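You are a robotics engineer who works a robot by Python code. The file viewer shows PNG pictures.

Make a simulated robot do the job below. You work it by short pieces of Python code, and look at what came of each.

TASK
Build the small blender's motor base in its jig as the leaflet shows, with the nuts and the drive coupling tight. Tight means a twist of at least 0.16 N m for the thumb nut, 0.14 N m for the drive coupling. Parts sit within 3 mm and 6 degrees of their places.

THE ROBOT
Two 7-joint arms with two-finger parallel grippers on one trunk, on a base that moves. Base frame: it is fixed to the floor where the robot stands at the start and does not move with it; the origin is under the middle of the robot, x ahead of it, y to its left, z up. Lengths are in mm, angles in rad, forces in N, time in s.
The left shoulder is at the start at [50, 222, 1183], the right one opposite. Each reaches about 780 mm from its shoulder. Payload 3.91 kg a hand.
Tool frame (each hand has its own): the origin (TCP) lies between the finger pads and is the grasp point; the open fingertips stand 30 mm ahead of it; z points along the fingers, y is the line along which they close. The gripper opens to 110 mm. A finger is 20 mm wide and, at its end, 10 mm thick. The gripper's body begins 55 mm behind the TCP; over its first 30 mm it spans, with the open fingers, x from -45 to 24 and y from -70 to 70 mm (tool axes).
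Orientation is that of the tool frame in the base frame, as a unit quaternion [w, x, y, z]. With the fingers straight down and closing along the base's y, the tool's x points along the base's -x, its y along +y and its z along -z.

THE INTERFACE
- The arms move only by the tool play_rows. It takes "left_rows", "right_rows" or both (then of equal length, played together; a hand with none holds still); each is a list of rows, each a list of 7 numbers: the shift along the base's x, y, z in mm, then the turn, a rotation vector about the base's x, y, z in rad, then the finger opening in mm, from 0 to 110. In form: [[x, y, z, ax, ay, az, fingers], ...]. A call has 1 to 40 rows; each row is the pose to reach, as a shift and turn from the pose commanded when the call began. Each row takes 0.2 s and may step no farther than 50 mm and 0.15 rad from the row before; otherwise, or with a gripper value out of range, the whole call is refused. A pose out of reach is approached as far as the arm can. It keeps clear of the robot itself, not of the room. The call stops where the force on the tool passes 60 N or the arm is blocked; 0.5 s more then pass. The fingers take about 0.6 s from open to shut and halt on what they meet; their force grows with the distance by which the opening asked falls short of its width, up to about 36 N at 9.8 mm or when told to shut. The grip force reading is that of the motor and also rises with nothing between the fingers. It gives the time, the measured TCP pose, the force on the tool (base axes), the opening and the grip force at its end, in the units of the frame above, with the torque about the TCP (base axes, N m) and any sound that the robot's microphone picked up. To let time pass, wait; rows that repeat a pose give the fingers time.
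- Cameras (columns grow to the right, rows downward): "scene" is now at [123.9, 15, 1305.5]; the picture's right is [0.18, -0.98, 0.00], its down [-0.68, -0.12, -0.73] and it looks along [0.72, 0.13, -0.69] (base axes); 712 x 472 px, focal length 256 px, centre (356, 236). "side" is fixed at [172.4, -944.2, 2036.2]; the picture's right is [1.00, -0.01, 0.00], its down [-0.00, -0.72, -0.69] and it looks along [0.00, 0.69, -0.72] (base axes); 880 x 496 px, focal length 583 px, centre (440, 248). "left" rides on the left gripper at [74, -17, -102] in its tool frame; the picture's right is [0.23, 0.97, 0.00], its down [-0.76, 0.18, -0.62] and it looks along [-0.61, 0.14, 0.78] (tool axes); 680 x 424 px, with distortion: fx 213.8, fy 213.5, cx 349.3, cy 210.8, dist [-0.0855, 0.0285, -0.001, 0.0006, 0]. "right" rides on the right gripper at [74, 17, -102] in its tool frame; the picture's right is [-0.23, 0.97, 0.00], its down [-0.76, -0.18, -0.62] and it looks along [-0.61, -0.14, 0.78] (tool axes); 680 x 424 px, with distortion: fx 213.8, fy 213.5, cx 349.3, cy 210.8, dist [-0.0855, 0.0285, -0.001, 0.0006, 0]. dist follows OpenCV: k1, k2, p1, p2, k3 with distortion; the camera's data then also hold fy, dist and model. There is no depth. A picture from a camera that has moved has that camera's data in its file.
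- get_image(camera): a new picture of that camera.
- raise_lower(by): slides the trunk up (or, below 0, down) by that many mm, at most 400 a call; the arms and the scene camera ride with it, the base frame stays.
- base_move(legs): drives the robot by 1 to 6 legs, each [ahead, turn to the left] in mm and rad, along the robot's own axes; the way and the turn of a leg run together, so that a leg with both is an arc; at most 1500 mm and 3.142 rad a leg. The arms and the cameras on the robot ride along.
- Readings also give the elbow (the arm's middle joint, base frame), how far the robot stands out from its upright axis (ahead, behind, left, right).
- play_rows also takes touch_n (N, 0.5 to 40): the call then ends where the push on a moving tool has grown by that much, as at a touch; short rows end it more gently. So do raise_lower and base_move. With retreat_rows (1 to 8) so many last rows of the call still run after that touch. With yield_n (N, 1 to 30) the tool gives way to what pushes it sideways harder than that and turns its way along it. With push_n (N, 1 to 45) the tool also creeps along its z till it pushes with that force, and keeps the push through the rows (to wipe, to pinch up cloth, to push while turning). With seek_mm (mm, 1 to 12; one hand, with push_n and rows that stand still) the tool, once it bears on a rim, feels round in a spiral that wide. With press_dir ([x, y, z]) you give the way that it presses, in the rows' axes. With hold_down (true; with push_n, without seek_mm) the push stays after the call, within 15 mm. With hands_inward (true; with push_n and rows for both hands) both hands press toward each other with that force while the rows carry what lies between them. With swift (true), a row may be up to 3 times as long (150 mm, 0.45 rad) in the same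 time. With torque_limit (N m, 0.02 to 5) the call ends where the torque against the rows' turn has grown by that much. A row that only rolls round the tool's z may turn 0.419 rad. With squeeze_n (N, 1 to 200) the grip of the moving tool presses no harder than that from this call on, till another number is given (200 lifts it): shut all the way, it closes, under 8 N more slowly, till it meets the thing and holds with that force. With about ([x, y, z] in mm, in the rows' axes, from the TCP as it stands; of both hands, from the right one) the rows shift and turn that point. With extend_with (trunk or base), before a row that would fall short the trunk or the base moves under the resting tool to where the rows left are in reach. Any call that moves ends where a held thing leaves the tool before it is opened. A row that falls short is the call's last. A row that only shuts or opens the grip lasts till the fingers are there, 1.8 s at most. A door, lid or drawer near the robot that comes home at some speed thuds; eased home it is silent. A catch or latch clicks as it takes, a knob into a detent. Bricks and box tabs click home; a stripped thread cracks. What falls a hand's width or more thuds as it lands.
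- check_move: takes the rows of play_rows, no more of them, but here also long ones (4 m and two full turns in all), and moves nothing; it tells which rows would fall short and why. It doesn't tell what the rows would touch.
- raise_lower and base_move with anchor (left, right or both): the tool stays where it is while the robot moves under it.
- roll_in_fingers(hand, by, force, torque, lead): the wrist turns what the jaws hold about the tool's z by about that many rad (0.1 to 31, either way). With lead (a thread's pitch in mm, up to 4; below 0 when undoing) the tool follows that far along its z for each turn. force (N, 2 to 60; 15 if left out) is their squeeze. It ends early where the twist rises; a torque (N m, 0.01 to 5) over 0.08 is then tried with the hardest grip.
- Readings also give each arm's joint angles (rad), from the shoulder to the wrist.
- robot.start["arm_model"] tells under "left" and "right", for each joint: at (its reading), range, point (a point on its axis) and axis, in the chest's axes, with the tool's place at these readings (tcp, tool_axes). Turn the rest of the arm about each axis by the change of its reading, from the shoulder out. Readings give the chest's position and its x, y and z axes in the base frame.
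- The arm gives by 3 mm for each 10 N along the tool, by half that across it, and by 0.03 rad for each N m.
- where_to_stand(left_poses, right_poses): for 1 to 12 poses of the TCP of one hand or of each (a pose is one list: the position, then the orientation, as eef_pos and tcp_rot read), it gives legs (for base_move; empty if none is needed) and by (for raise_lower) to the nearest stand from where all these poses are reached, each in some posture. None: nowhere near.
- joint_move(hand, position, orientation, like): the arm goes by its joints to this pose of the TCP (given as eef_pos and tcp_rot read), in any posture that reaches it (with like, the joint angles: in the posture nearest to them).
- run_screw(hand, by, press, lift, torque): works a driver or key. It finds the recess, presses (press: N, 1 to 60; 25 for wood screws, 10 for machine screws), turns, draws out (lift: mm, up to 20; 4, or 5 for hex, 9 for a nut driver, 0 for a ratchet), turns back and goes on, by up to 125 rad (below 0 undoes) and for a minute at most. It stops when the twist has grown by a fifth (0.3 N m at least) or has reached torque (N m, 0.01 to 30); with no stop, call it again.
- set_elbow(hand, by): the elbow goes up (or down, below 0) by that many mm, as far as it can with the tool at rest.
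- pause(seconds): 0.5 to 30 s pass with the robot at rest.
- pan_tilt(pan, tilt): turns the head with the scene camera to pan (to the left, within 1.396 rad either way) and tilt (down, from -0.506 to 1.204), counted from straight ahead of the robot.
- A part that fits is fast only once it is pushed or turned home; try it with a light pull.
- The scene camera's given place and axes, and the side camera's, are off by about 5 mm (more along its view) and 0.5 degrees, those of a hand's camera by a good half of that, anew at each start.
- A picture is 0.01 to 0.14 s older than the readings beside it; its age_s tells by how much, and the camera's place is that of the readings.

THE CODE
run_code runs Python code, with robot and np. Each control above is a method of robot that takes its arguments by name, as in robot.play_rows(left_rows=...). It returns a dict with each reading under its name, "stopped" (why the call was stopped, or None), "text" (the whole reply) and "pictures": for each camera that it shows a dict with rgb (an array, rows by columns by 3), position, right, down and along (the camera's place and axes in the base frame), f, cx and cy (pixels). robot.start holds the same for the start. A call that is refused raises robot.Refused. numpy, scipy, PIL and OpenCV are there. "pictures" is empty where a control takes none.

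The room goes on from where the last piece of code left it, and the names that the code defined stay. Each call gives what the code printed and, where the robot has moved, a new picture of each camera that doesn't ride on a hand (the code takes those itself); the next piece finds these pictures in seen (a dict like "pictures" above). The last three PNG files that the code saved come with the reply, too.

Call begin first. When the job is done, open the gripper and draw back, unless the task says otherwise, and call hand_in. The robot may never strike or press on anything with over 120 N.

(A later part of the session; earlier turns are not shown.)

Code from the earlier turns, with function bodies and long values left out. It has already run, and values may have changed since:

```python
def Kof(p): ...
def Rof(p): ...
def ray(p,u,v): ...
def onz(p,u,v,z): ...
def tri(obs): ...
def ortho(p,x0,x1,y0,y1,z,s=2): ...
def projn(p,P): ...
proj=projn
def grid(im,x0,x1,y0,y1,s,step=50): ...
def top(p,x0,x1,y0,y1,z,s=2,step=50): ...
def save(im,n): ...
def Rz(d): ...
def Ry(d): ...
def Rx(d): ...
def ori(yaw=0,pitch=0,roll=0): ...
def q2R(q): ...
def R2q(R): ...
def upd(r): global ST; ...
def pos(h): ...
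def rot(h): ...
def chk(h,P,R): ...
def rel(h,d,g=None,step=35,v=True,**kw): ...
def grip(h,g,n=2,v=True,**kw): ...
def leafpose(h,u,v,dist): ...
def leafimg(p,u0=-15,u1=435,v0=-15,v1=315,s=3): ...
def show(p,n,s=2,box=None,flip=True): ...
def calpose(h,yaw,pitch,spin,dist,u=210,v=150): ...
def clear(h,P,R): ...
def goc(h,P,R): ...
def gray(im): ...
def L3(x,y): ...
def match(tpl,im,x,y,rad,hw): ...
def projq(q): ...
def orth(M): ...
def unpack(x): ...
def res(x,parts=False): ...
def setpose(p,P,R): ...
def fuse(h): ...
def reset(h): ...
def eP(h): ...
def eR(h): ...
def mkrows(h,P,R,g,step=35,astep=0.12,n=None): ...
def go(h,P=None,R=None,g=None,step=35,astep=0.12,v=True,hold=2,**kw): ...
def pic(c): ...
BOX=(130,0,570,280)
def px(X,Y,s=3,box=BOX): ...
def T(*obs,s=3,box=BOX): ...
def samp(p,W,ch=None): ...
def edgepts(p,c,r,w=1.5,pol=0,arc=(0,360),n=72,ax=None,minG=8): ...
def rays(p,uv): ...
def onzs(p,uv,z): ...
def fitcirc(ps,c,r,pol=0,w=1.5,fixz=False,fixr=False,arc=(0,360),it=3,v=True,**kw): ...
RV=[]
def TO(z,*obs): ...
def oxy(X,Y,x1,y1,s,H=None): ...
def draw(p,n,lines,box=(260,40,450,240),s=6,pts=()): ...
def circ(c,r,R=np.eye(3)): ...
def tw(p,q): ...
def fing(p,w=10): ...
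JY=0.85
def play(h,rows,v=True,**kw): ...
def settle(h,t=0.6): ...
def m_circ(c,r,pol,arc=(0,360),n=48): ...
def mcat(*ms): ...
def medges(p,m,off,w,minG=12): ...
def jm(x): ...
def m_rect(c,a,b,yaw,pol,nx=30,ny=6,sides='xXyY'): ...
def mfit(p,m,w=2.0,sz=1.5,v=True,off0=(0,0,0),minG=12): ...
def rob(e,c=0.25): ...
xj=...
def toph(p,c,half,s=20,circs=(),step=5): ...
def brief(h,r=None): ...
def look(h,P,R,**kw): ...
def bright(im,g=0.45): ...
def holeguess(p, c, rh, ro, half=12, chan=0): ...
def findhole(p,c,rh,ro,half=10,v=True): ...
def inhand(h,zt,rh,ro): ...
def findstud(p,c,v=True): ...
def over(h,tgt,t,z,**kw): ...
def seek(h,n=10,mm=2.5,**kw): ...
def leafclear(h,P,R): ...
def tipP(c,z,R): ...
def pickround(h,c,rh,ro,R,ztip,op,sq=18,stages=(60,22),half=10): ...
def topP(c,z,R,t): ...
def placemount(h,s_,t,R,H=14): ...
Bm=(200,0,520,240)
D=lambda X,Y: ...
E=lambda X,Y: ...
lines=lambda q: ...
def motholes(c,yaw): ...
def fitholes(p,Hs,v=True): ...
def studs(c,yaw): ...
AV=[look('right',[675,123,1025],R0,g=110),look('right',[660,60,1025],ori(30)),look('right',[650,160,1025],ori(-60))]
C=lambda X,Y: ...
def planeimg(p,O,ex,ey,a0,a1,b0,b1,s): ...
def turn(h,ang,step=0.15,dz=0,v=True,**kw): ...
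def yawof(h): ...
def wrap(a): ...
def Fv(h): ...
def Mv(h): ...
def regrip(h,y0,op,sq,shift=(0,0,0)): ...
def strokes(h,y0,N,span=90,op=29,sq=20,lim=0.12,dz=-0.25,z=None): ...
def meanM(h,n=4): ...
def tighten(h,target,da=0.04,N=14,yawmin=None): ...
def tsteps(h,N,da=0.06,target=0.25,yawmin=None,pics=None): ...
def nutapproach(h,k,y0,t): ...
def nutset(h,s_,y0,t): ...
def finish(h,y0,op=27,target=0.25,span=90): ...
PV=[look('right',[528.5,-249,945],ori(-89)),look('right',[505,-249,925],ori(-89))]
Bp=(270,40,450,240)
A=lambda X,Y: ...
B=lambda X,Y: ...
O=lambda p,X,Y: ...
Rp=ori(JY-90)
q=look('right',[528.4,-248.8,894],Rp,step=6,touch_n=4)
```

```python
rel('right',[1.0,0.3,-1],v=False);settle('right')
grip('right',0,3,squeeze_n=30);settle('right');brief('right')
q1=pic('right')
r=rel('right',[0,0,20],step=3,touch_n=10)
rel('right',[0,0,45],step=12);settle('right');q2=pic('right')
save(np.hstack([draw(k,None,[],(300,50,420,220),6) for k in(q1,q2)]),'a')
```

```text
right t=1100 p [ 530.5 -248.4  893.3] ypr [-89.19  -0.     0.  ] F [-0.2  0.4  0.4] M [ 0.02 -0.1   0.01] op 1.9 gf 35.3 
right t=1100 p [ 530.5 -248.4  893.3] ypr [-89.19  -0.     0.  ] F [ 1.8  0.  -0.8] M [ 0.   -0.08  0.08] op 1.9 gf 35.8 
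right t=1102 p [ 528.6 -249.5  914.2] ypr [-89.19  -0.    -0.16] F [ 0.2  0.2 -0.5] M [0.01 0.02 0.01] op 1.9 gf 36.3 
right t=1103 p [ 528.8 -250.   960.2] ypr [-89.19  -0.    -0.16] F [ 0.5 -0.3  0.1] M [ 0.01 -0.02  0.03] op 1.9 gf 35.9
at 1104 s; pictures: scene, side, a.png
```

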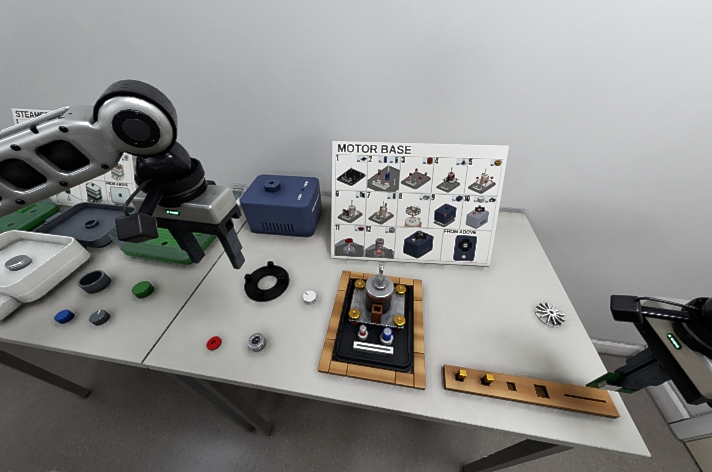

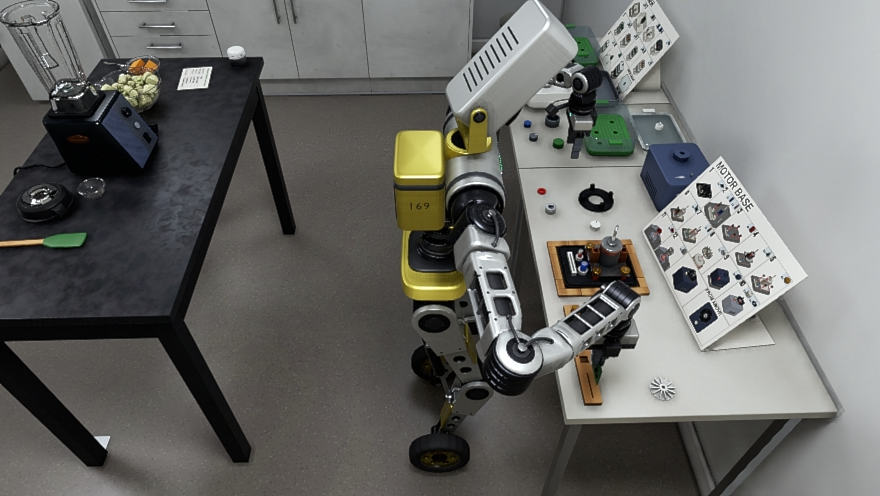

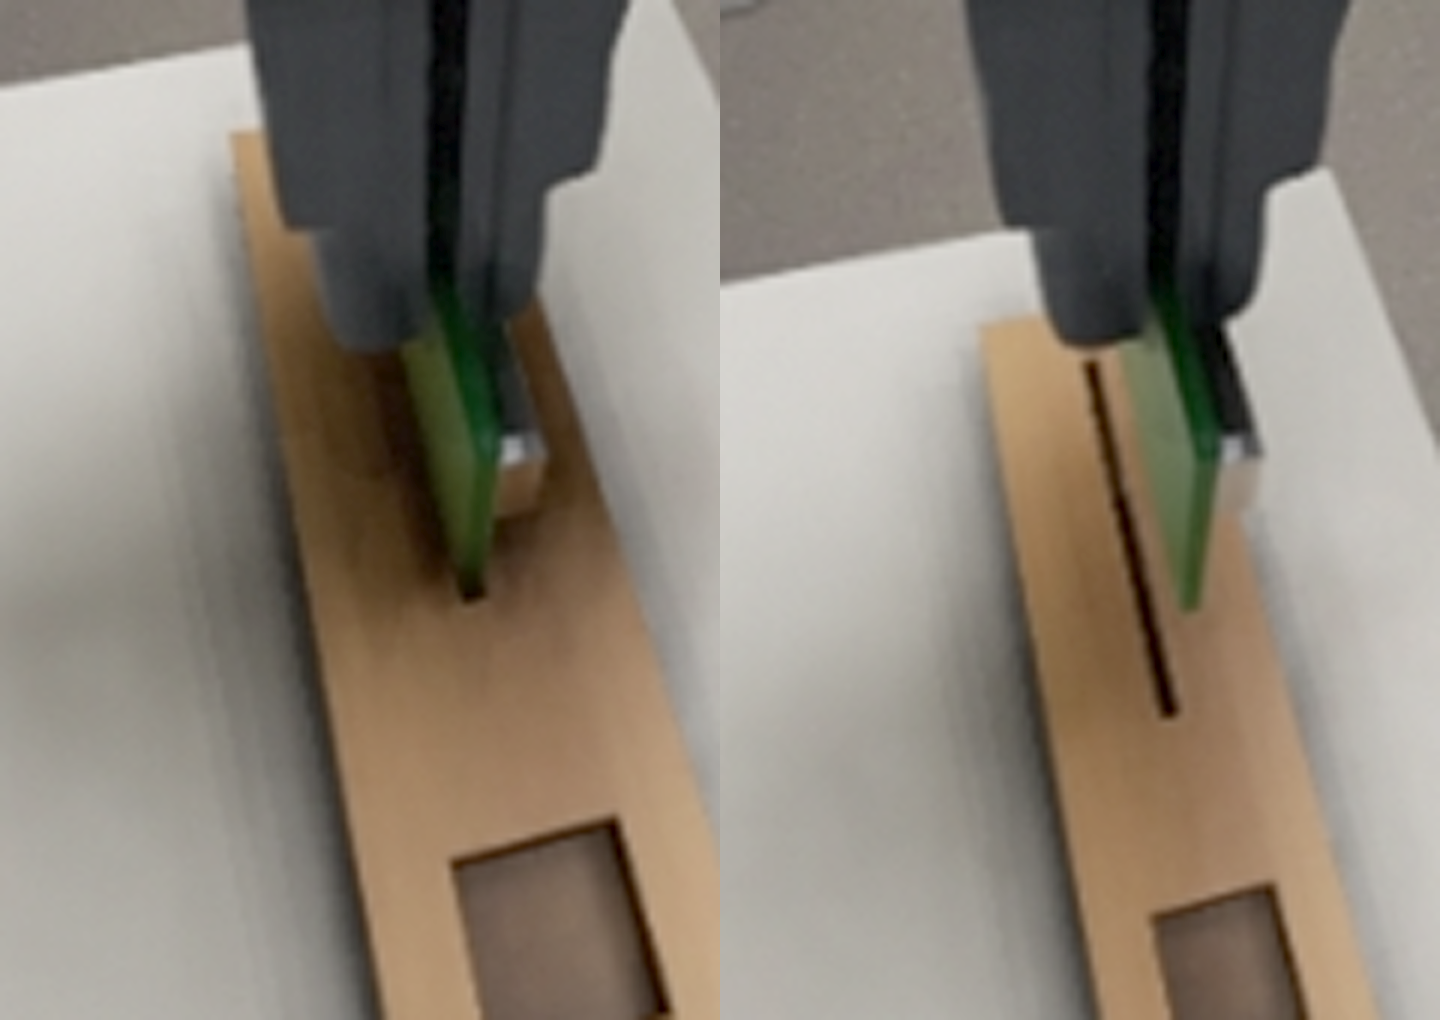

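```python
Bq=(300,50,420,220)
def toolpt(p,X,Y,zt,s,box):
    o,d=ray(p,*px(X,Y,s,box));o=p['R'].T@(o-p['tcp']);d=p['R'].T@d;return o+d*(zt-o[2])/d[2]
print(toolpt(q2,470,608,70.5,6,Bq),toolpt(q2,486,452,15,6,Bq))
go('right',[535,-150,985],v=False);go('right',[547.7,122.2,985],Rp,v=False)
q=look('right',[547.7,122.2,921],Rp,step=10,touch_n=4);print(eP('right'))
SL=mcat(m_rect([xj[7],xj[8],xj[4]],xj[9],xj[10],xj[11],-1,sides='xXY'),m_circ([xj[0],xj[1],xj[4]],xj[5],-1,(30,200),24))
off=mfit(q,SL)
save(top(q,535,562,85,170,843.85+off[2],15,5),'a')
draw(q,'b',[],(300,30,420,200),6);
```

```text
[30.21  0.51 70.5 ] [30.35  0.89 15.  ]
[548.17 122.5  921.17]
off [-0.35 -0.95 -0.46] n 50 / 90 mad 0.15
at 1110 s; pictures: scene, side, a.png, b.png
```

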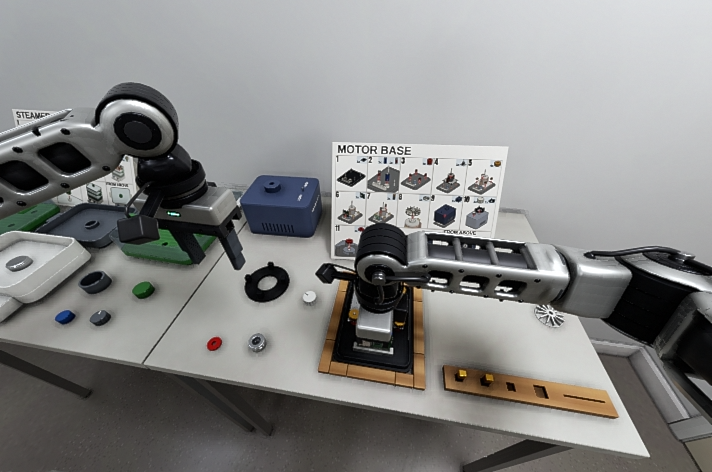

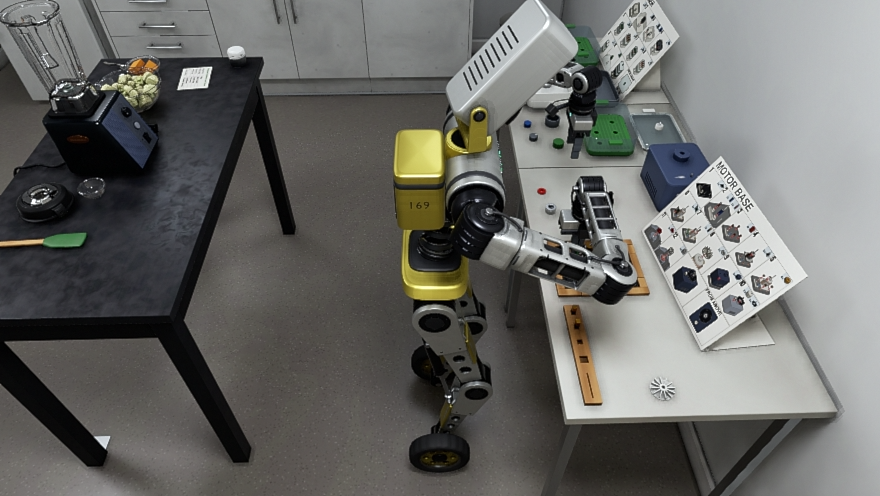

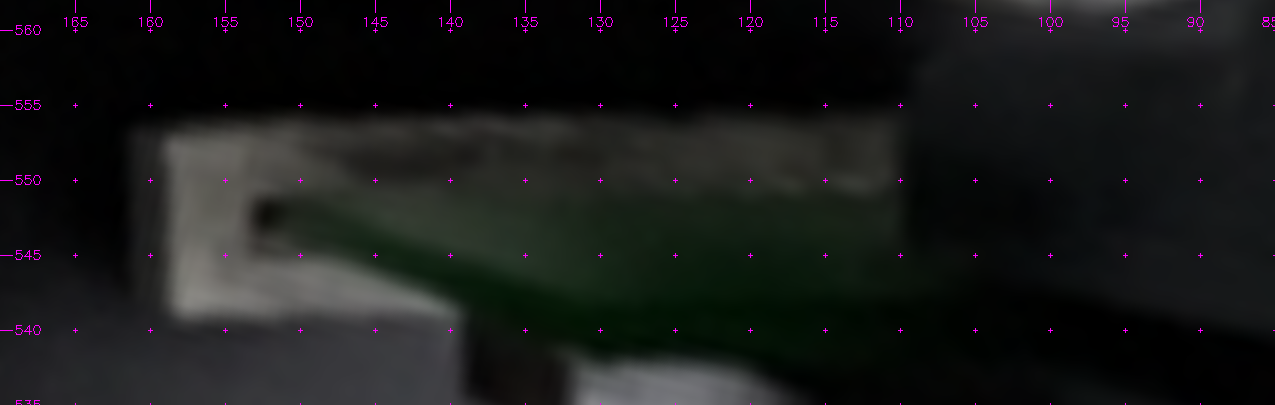

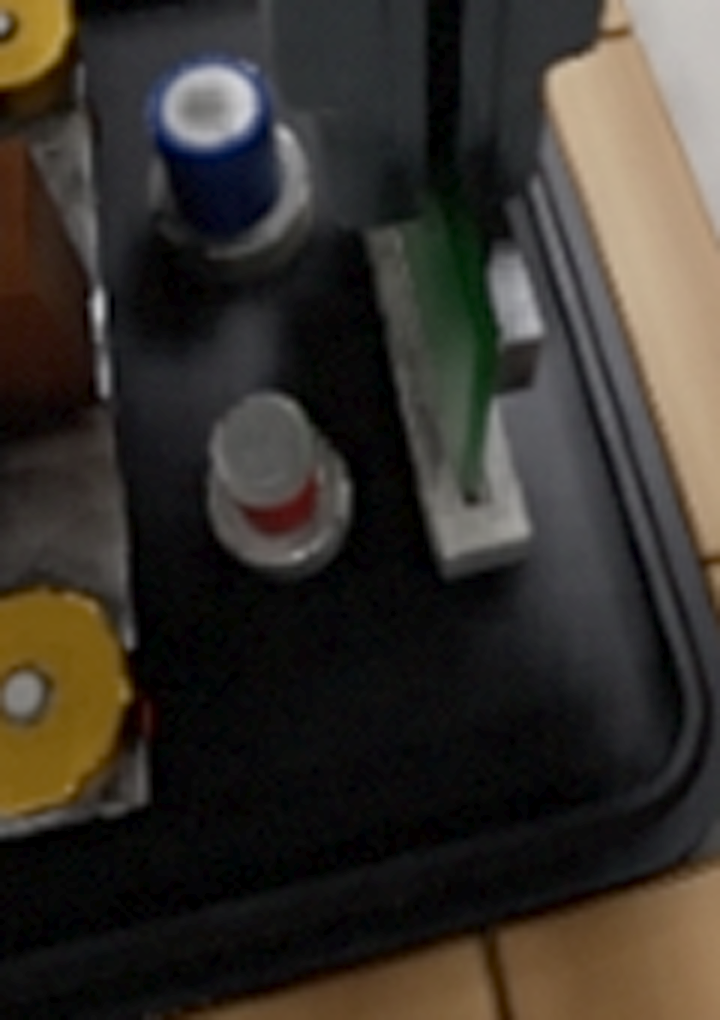

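```python
rel('right',[-1.0,-0.4,-3],step=3,v=False);settle('right');q=pic('right');off=mfit(q,SL);print(eP('right'))
r=rel('right',[0,0,-18],step=1,touch_n=5);settle('right');q3=pic('right')
save(np.hstack([draw(k,None,[],(310,60,390,160),8) for k in(q,q3)]),'a')
```

```text
off [-0.07 -0.8   0.25] n 55 / 90 mad 0.17
[547.56 122.15 919.25]
right t=1115 p [547.9 122.1 905.1] ypr [-89.03  -0.08  -0.08] F [-0.6  0.8  0.6] M [ 0.04 -0.02  0.03] op 1.9 gf 35.3 STOP stopped in row 17 (right hand): the force on the tool changed by as much as was asked; the commanded pose now lies on the row's line, as far
at 1116 s; pictures: scene, side, a.png
```

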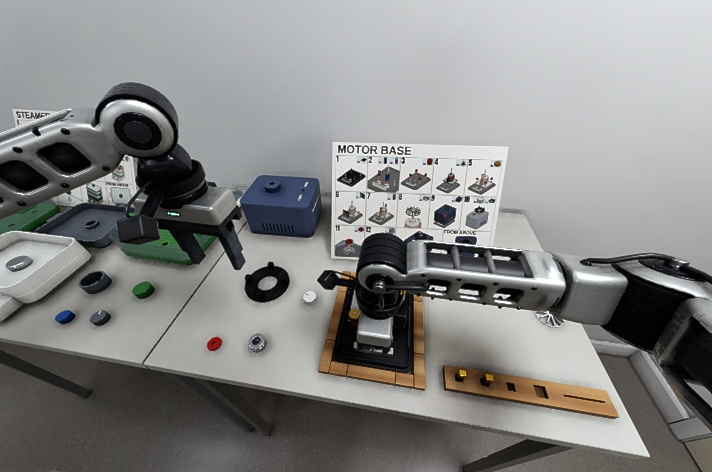

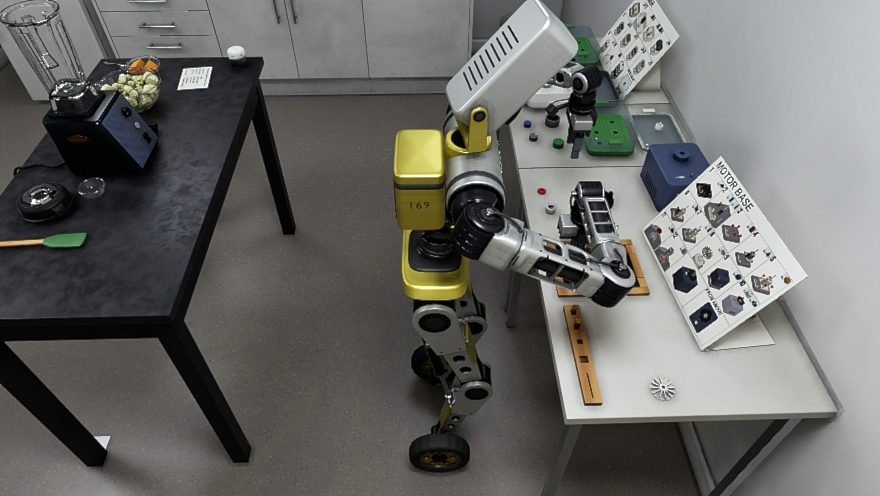

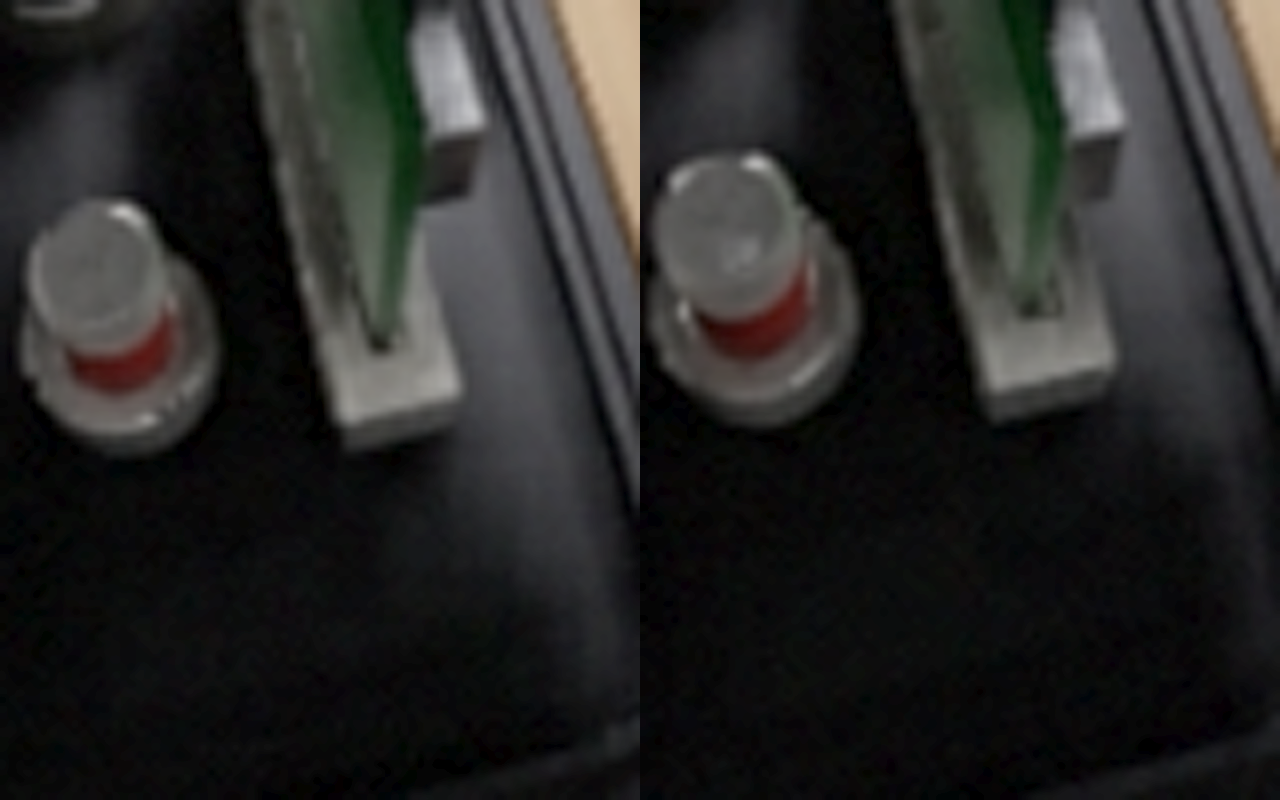

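```python
r=play('right',[[0,0,0,0,0,0,0]]*10,push_n=14);settle('right');brief('right')
```

```text
right t=1118 p [548.  122.1 904.9] ypr [-89.11  -0.16   0.  ] F [-1.   0.9 14.1] M [-0.07  0.06  0.02] op 1.9 gf 36.1 
right t=1119 p [548.  122.1 904.9] ypr [-89.11  -0.16   0.  ] F [-0.6  0.5 13.1] M [-0.09  0.08 -0.01] op 1.9 gf 36.1
at 1119 s; pictures: scene, side
```

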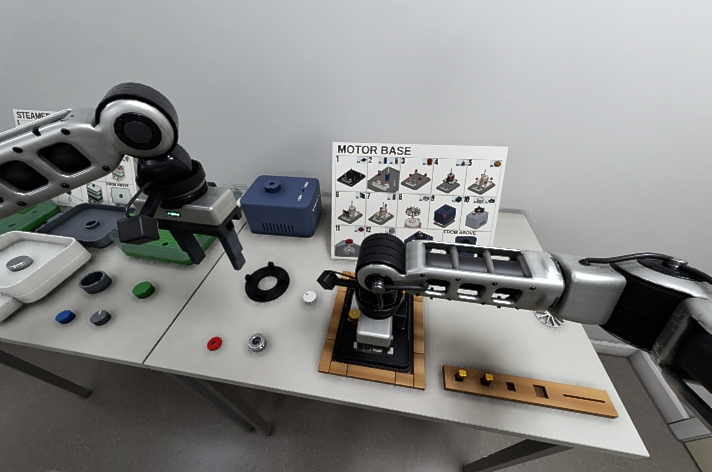

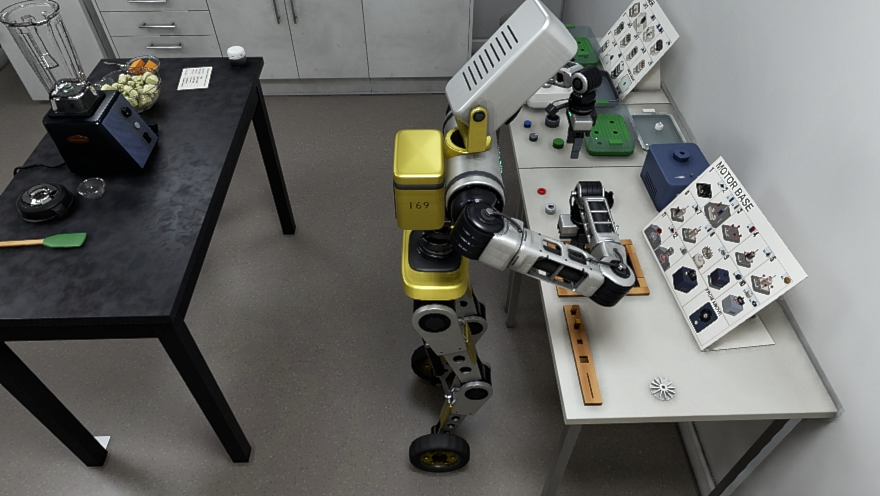

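```python
r=play('right',[[0,0,0,0,0,0,0]]*12,push_n=24);settle('right');brief('right')
for i in range(9):
    rel('right',[0,0,1.2],v=False);settle('right',0.5);print(pos('right'),Fv('right'))
    if Fv('right')[2]<-3 or pos('right')[2]>907.5: break
```

```text
right t=1121 p [548.  122.2 904.9] ypr [-89.03  -0.16   0.  ] F [-2.4 -0.7 24.5] M [-0.2   0.12  0.01] op 1.9 gf 35.9 
right t=1122 p [548.  122.3 904.9] ypr [-89.03  -0.16   0.  ] F [-2.3 -1.2 24.3] M [-0.17  0.12 -0.03] op 1.9 gf 36.1 
[548.  122.3 904.9] [-1.9 -1.  21.8]
[548.  122.3 904.9] [-1.9 -0.6 16.8]
[548.  122.3 904.9] [-1.4  1.5 15.1]
[548.  122.2 904.9] [-2.1  1.  11.8]
[548.  122.2 904.9] [-1.   0.7 10.1]
[548. 122. 905.] [-1.6  2.3  7. ]
[548. 122. 905.] [0.  1.9 4.2]
[548.  121.9 905.1] [-0.8  3.2  2.2]
[548. 122. 905.] [-0.3  0.5  0.7]
at 1130 s; pictures: scene, side
```

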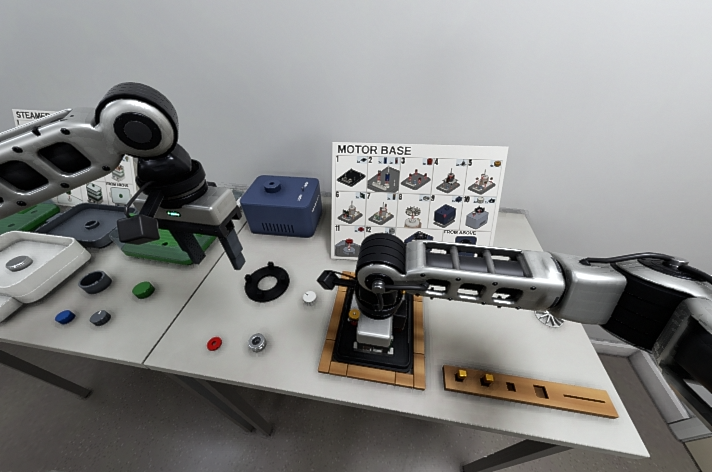

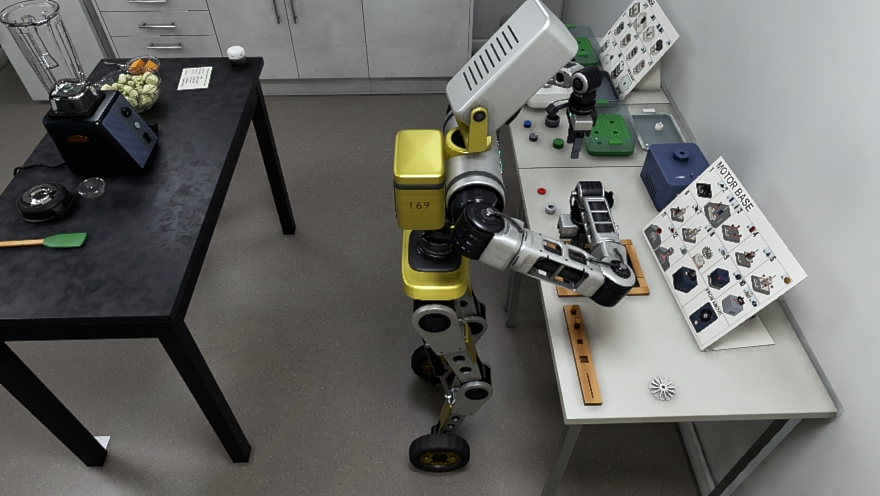

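```python
for i in range(6):
    r=rel('right',[0,0,1.2],v=False);settle('right',0.5);print(pos('right'),Fv('right'),[l for l in r['text'].split('\n') if 'heard' in l])
    if Fv('right')[2]<-3 or pos('right')[2]>907.5: break
q=pic('right');draw(q,'a',[],(300,30,420,200),6);
```

```text
[547.8 120.9 907.1] [ 0.2  3.1 -1. ] []
[547.6 122.7 907.1] [-0.1  1.7  0.7] []
[547.9 122.2 910.6] [-0.4  2.3 -0.8] []
at 1133 s; pictures: scene, side, a.png
```

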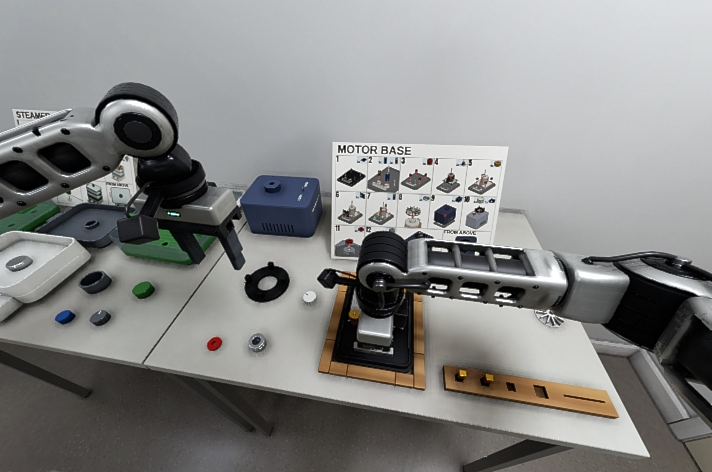

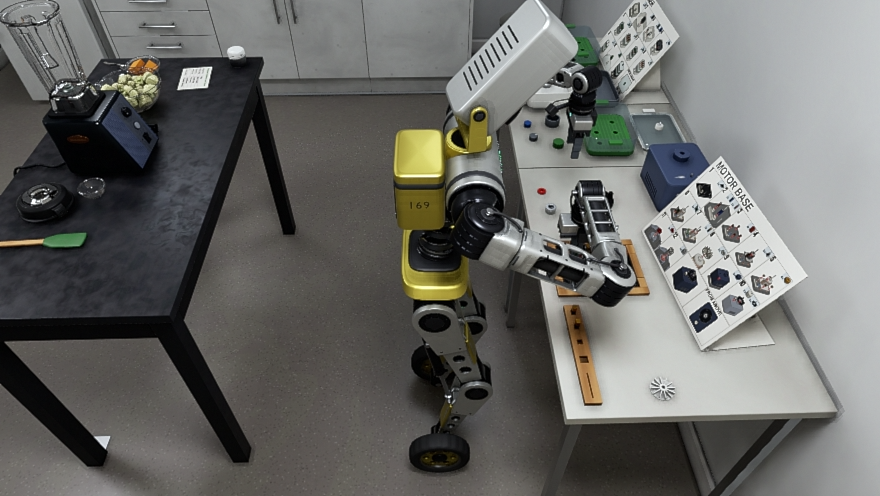

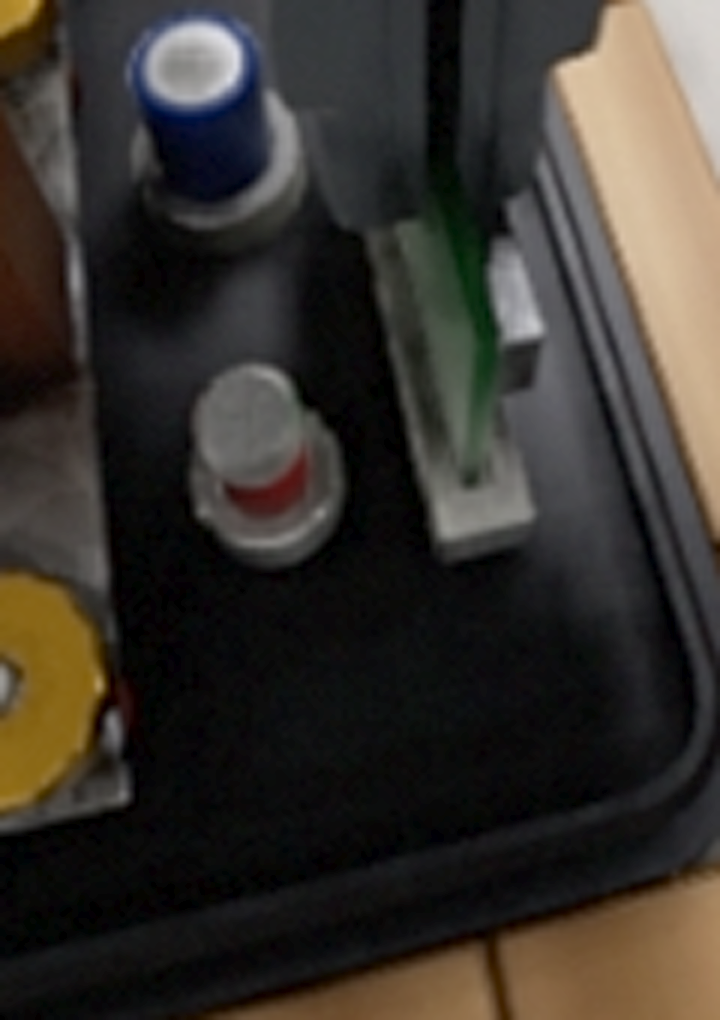

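```python
rel('right',[0,0,9],step=3,v=False);settle('right');z0=pos('right')[2]
rel('right',[-3.8,0,0],v=False)
r=rel('right',[0,0,-10],step=0.5,touch_n=3);settle('right');zr=pos('right')[2];qa=pic('right');oa=mfit(qa,SL);print('rim',zr,eP('right'))
rel('right',[0,0,4],v=False);rel('right',[3.8,-0.4,0],v=False);settle('right');qb=pic('right');mfit(qb,SL);print(eP('right'))
r=rel('right',[0,0,-18],step=0.7,touch_n=4);settle('right');print('seat',pos('right'))
qc=pic('right');oc=mfit(qc,SL)
save(np.hstack([draw(k,None,[],(310,60,390,160),6) for k in(qa,qb,qc)]),'a')
```

```text
right t=1136 p [544.3 122.6 918.1] ypr [-89.19   0.08  -0.08] F [ 0.2 -0.5  1.2] M [0.   0.01 0.02] op 1.9 gf 36.3 STOP stopped in row 4 (right hand): the force on the tool changed by as much as was asked; the commanded pose now lies on the row's line, as far 
off [ 0.5   0.27 -0.49] n 54 / 90 mad 0.18
rim 918.1 [544.35 122.65 918.1 ]
off [-0.33 -0.43  0.18] n 57 / 90 mad 0.14
[548.28 120.84 922.39]
right t=1144 p [547.3 121.  905.8] ypr [-89.03  -0.08  -0.08] F [-0.1  0.8  0.4] M [ 0.07  0.   -0.03] op 1.9 gf 36.6 STOP stopped in row 26 (right hand): the force on the tool changed by as much as was asked; the commanded pose now lies on the row's line, as far
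seat [547.4 120.8 906. ]
off [-0.14 -1.93 -0.99] n 46 / 90 mad 0.21
at 1145 s; pictures: scene, side, a.png
```

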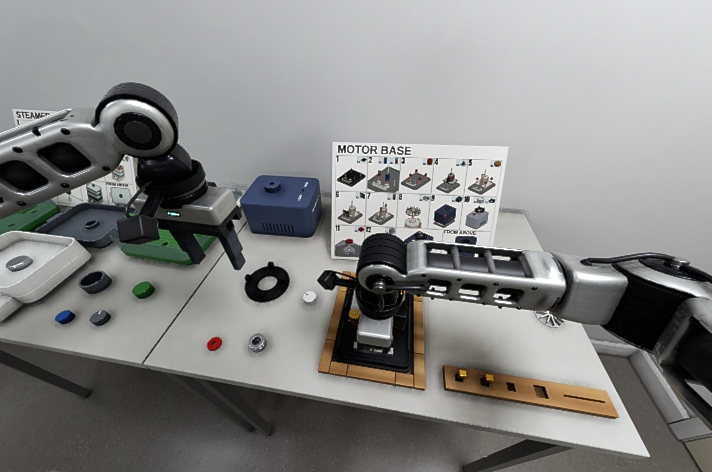

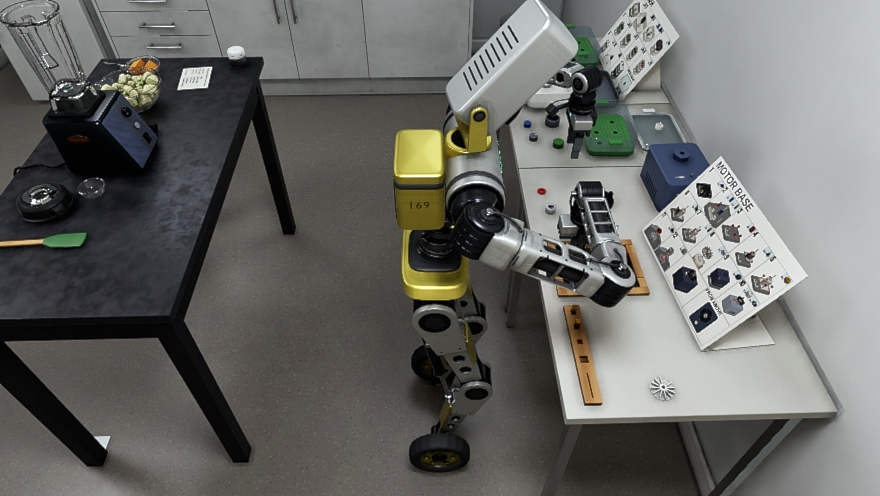

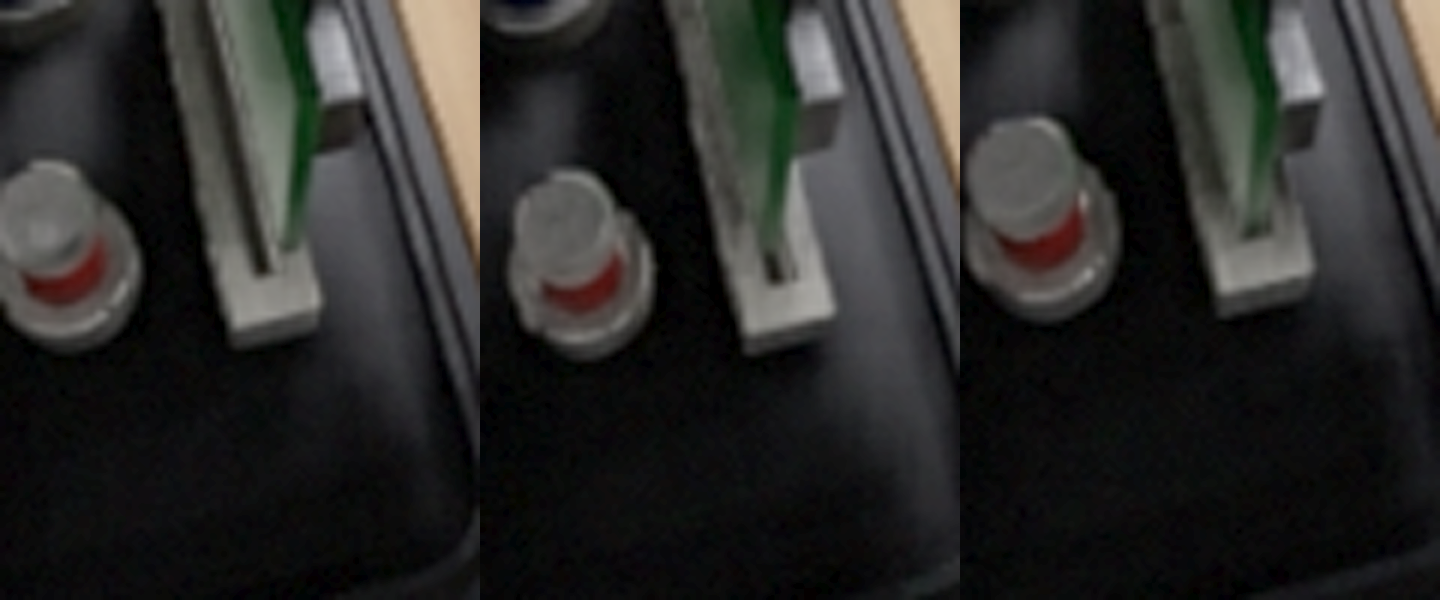

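```python
r=play('right',[[0,0,0,0,0,0,0]]*12,push_n=30)
rel('right',[0,0,11],step=3);settle('right');brief('right')
grip('right',14,3,squeeze_n=200);rel('right',[0,0,45],step=10)
BV=[look('right',[560,122,1000],ori(-45),g=60),look('right',[540,122,990],ori(JY),g=100),look('right',[530,30,960],ori(20))]
show(BV[1],'a',4,Bm);show(BV[2],'b',3,BOX)
```

```text
right t=1148 p [547.7 121.3 905.7] ypr [-88.95  -0.16   0.  ] F [-2.5 -2.  28.6] M [-0.17  0.16  0.02] op 1.9 gf 35.9 
right t=1149 p [548.2 122.5 905.8] ypr [-89.03  -0.08  -0.08] F [-1.1  2.3  5.5] M [ 0.05  0.   -0.02] op 1.9 gf 35.9 
right t=1149 p [548.2 122.4 905.8] ypr [-89.03  -0.08  -0.08] F [-1.   1.7  5.7] M [-0.01  0.03 -0.01] op 1.9 gf 35.8 
right t=1151 p [548.2 122.4 906.1] ypr [-89.03  -0.08  -0.08] F [-0.2  0.9  0.4] M [0.02 0.01 0.  ] op 13.9 gf 0.2 
right t=1152 p [548.1 121.9 948.2] ypr [-89.03  -0.08  -0.08] F [ 0.3 -0.1 -0.1] M [-0.01 -0.02  0.01] op 13.9 gf 0.1
at 1158 s; pictures: scene, side, a.png, b.png
```

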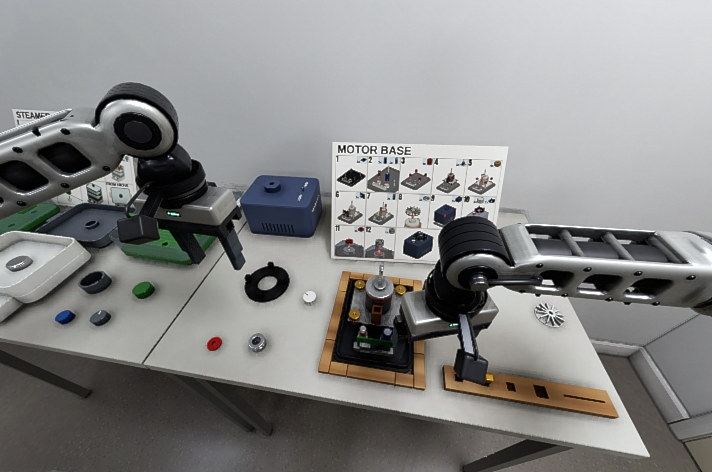

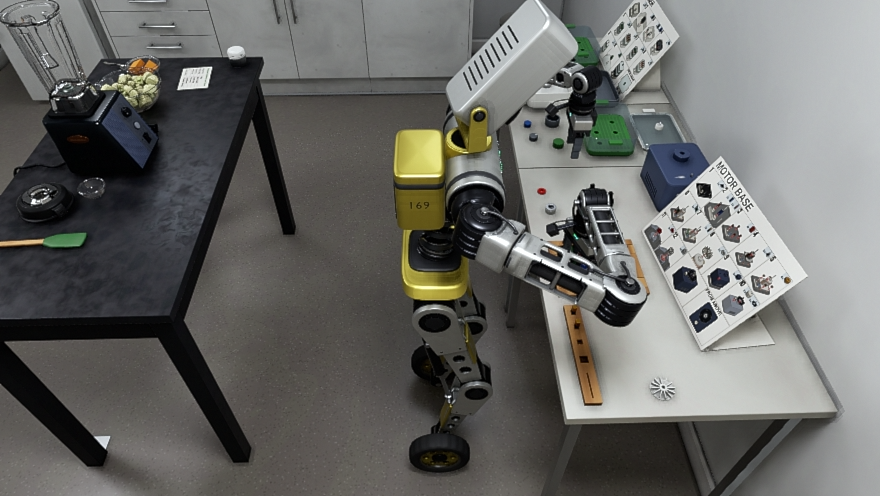

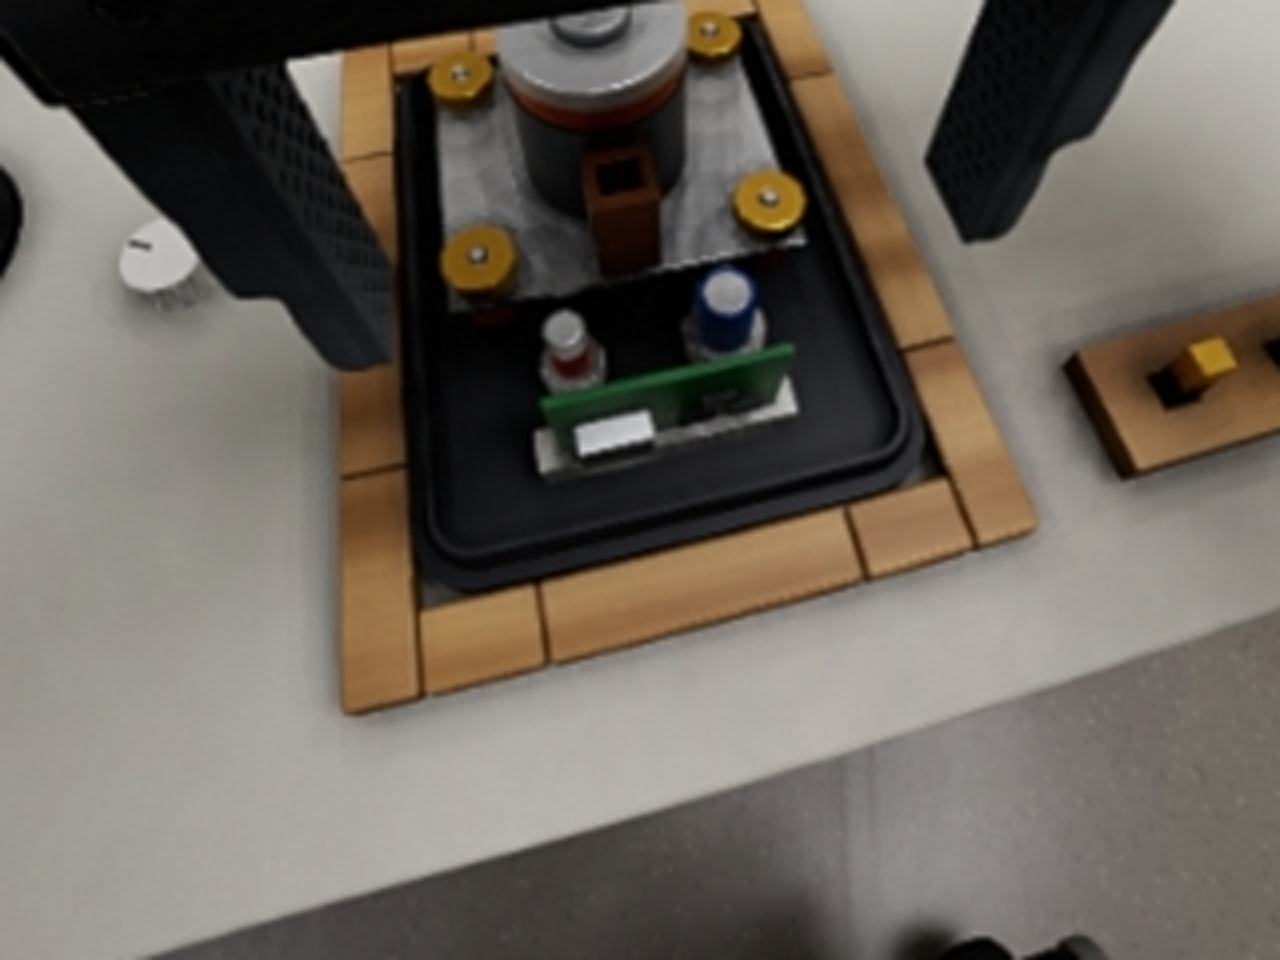

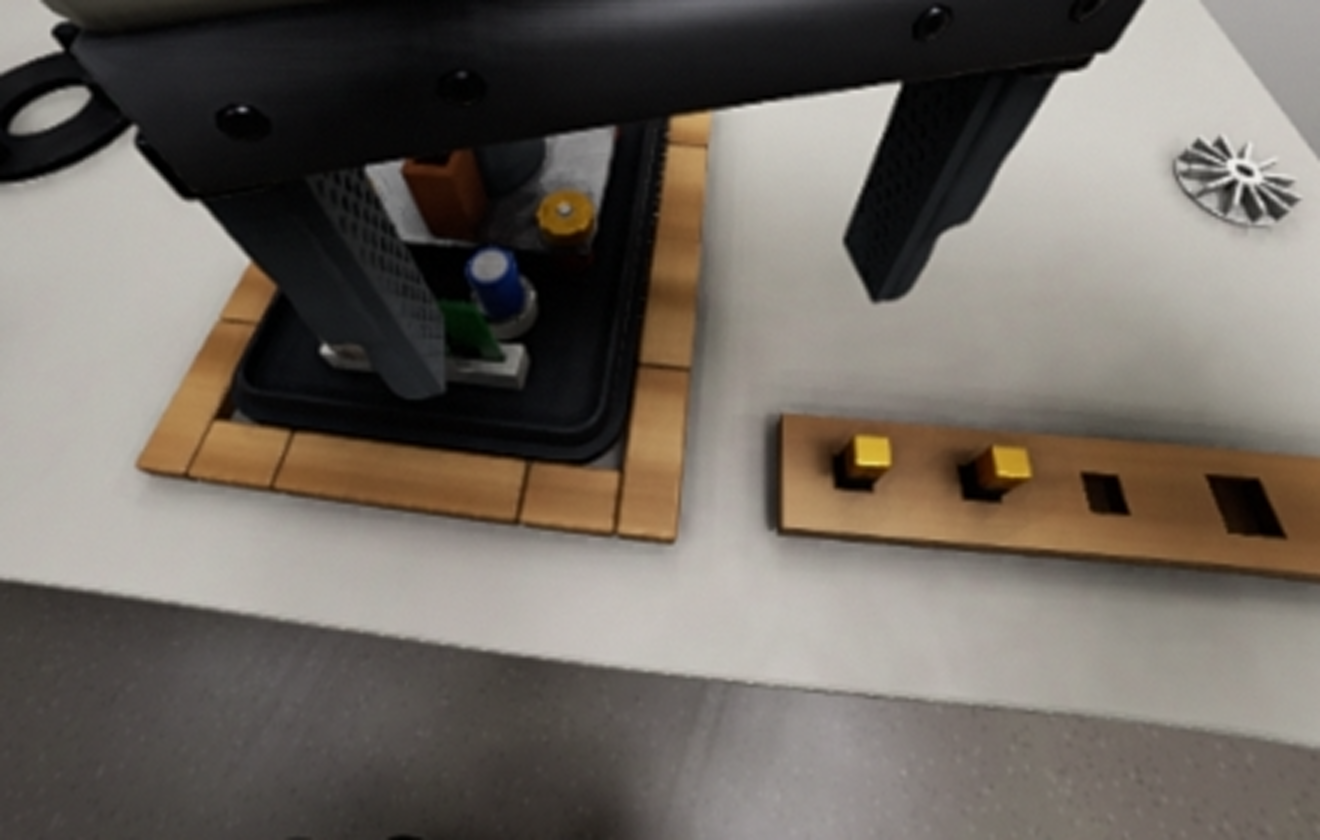

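```python
BV.append(look('right',[545,-60,915],ori(JY),g=60))
BV.append(look('right',[575,-60,915],ori(JY),g=60))
print(tri([(BV[1],*px(544,400,4,Bm))]*1+[(BV[1],*px(544,400,4,Bm)),(BV[0],349,100)]) if 0 else '')
im=[top(q,535,560,80,165,890,8,5) for q in BV[:2]]
save(np.vstack(im),'a')
save(np.vstack([top(q,515,538,-100,-25,860,14,5) for q in BV[2:]]),'b')
save(np.hstack([toph(q,[604,123,892],16,14) for q in (AV[0],AV[1],AV[2])]),'c')
```

```text
at 1161 s; pictures: scene, side, a.png, b.png, c.png
```

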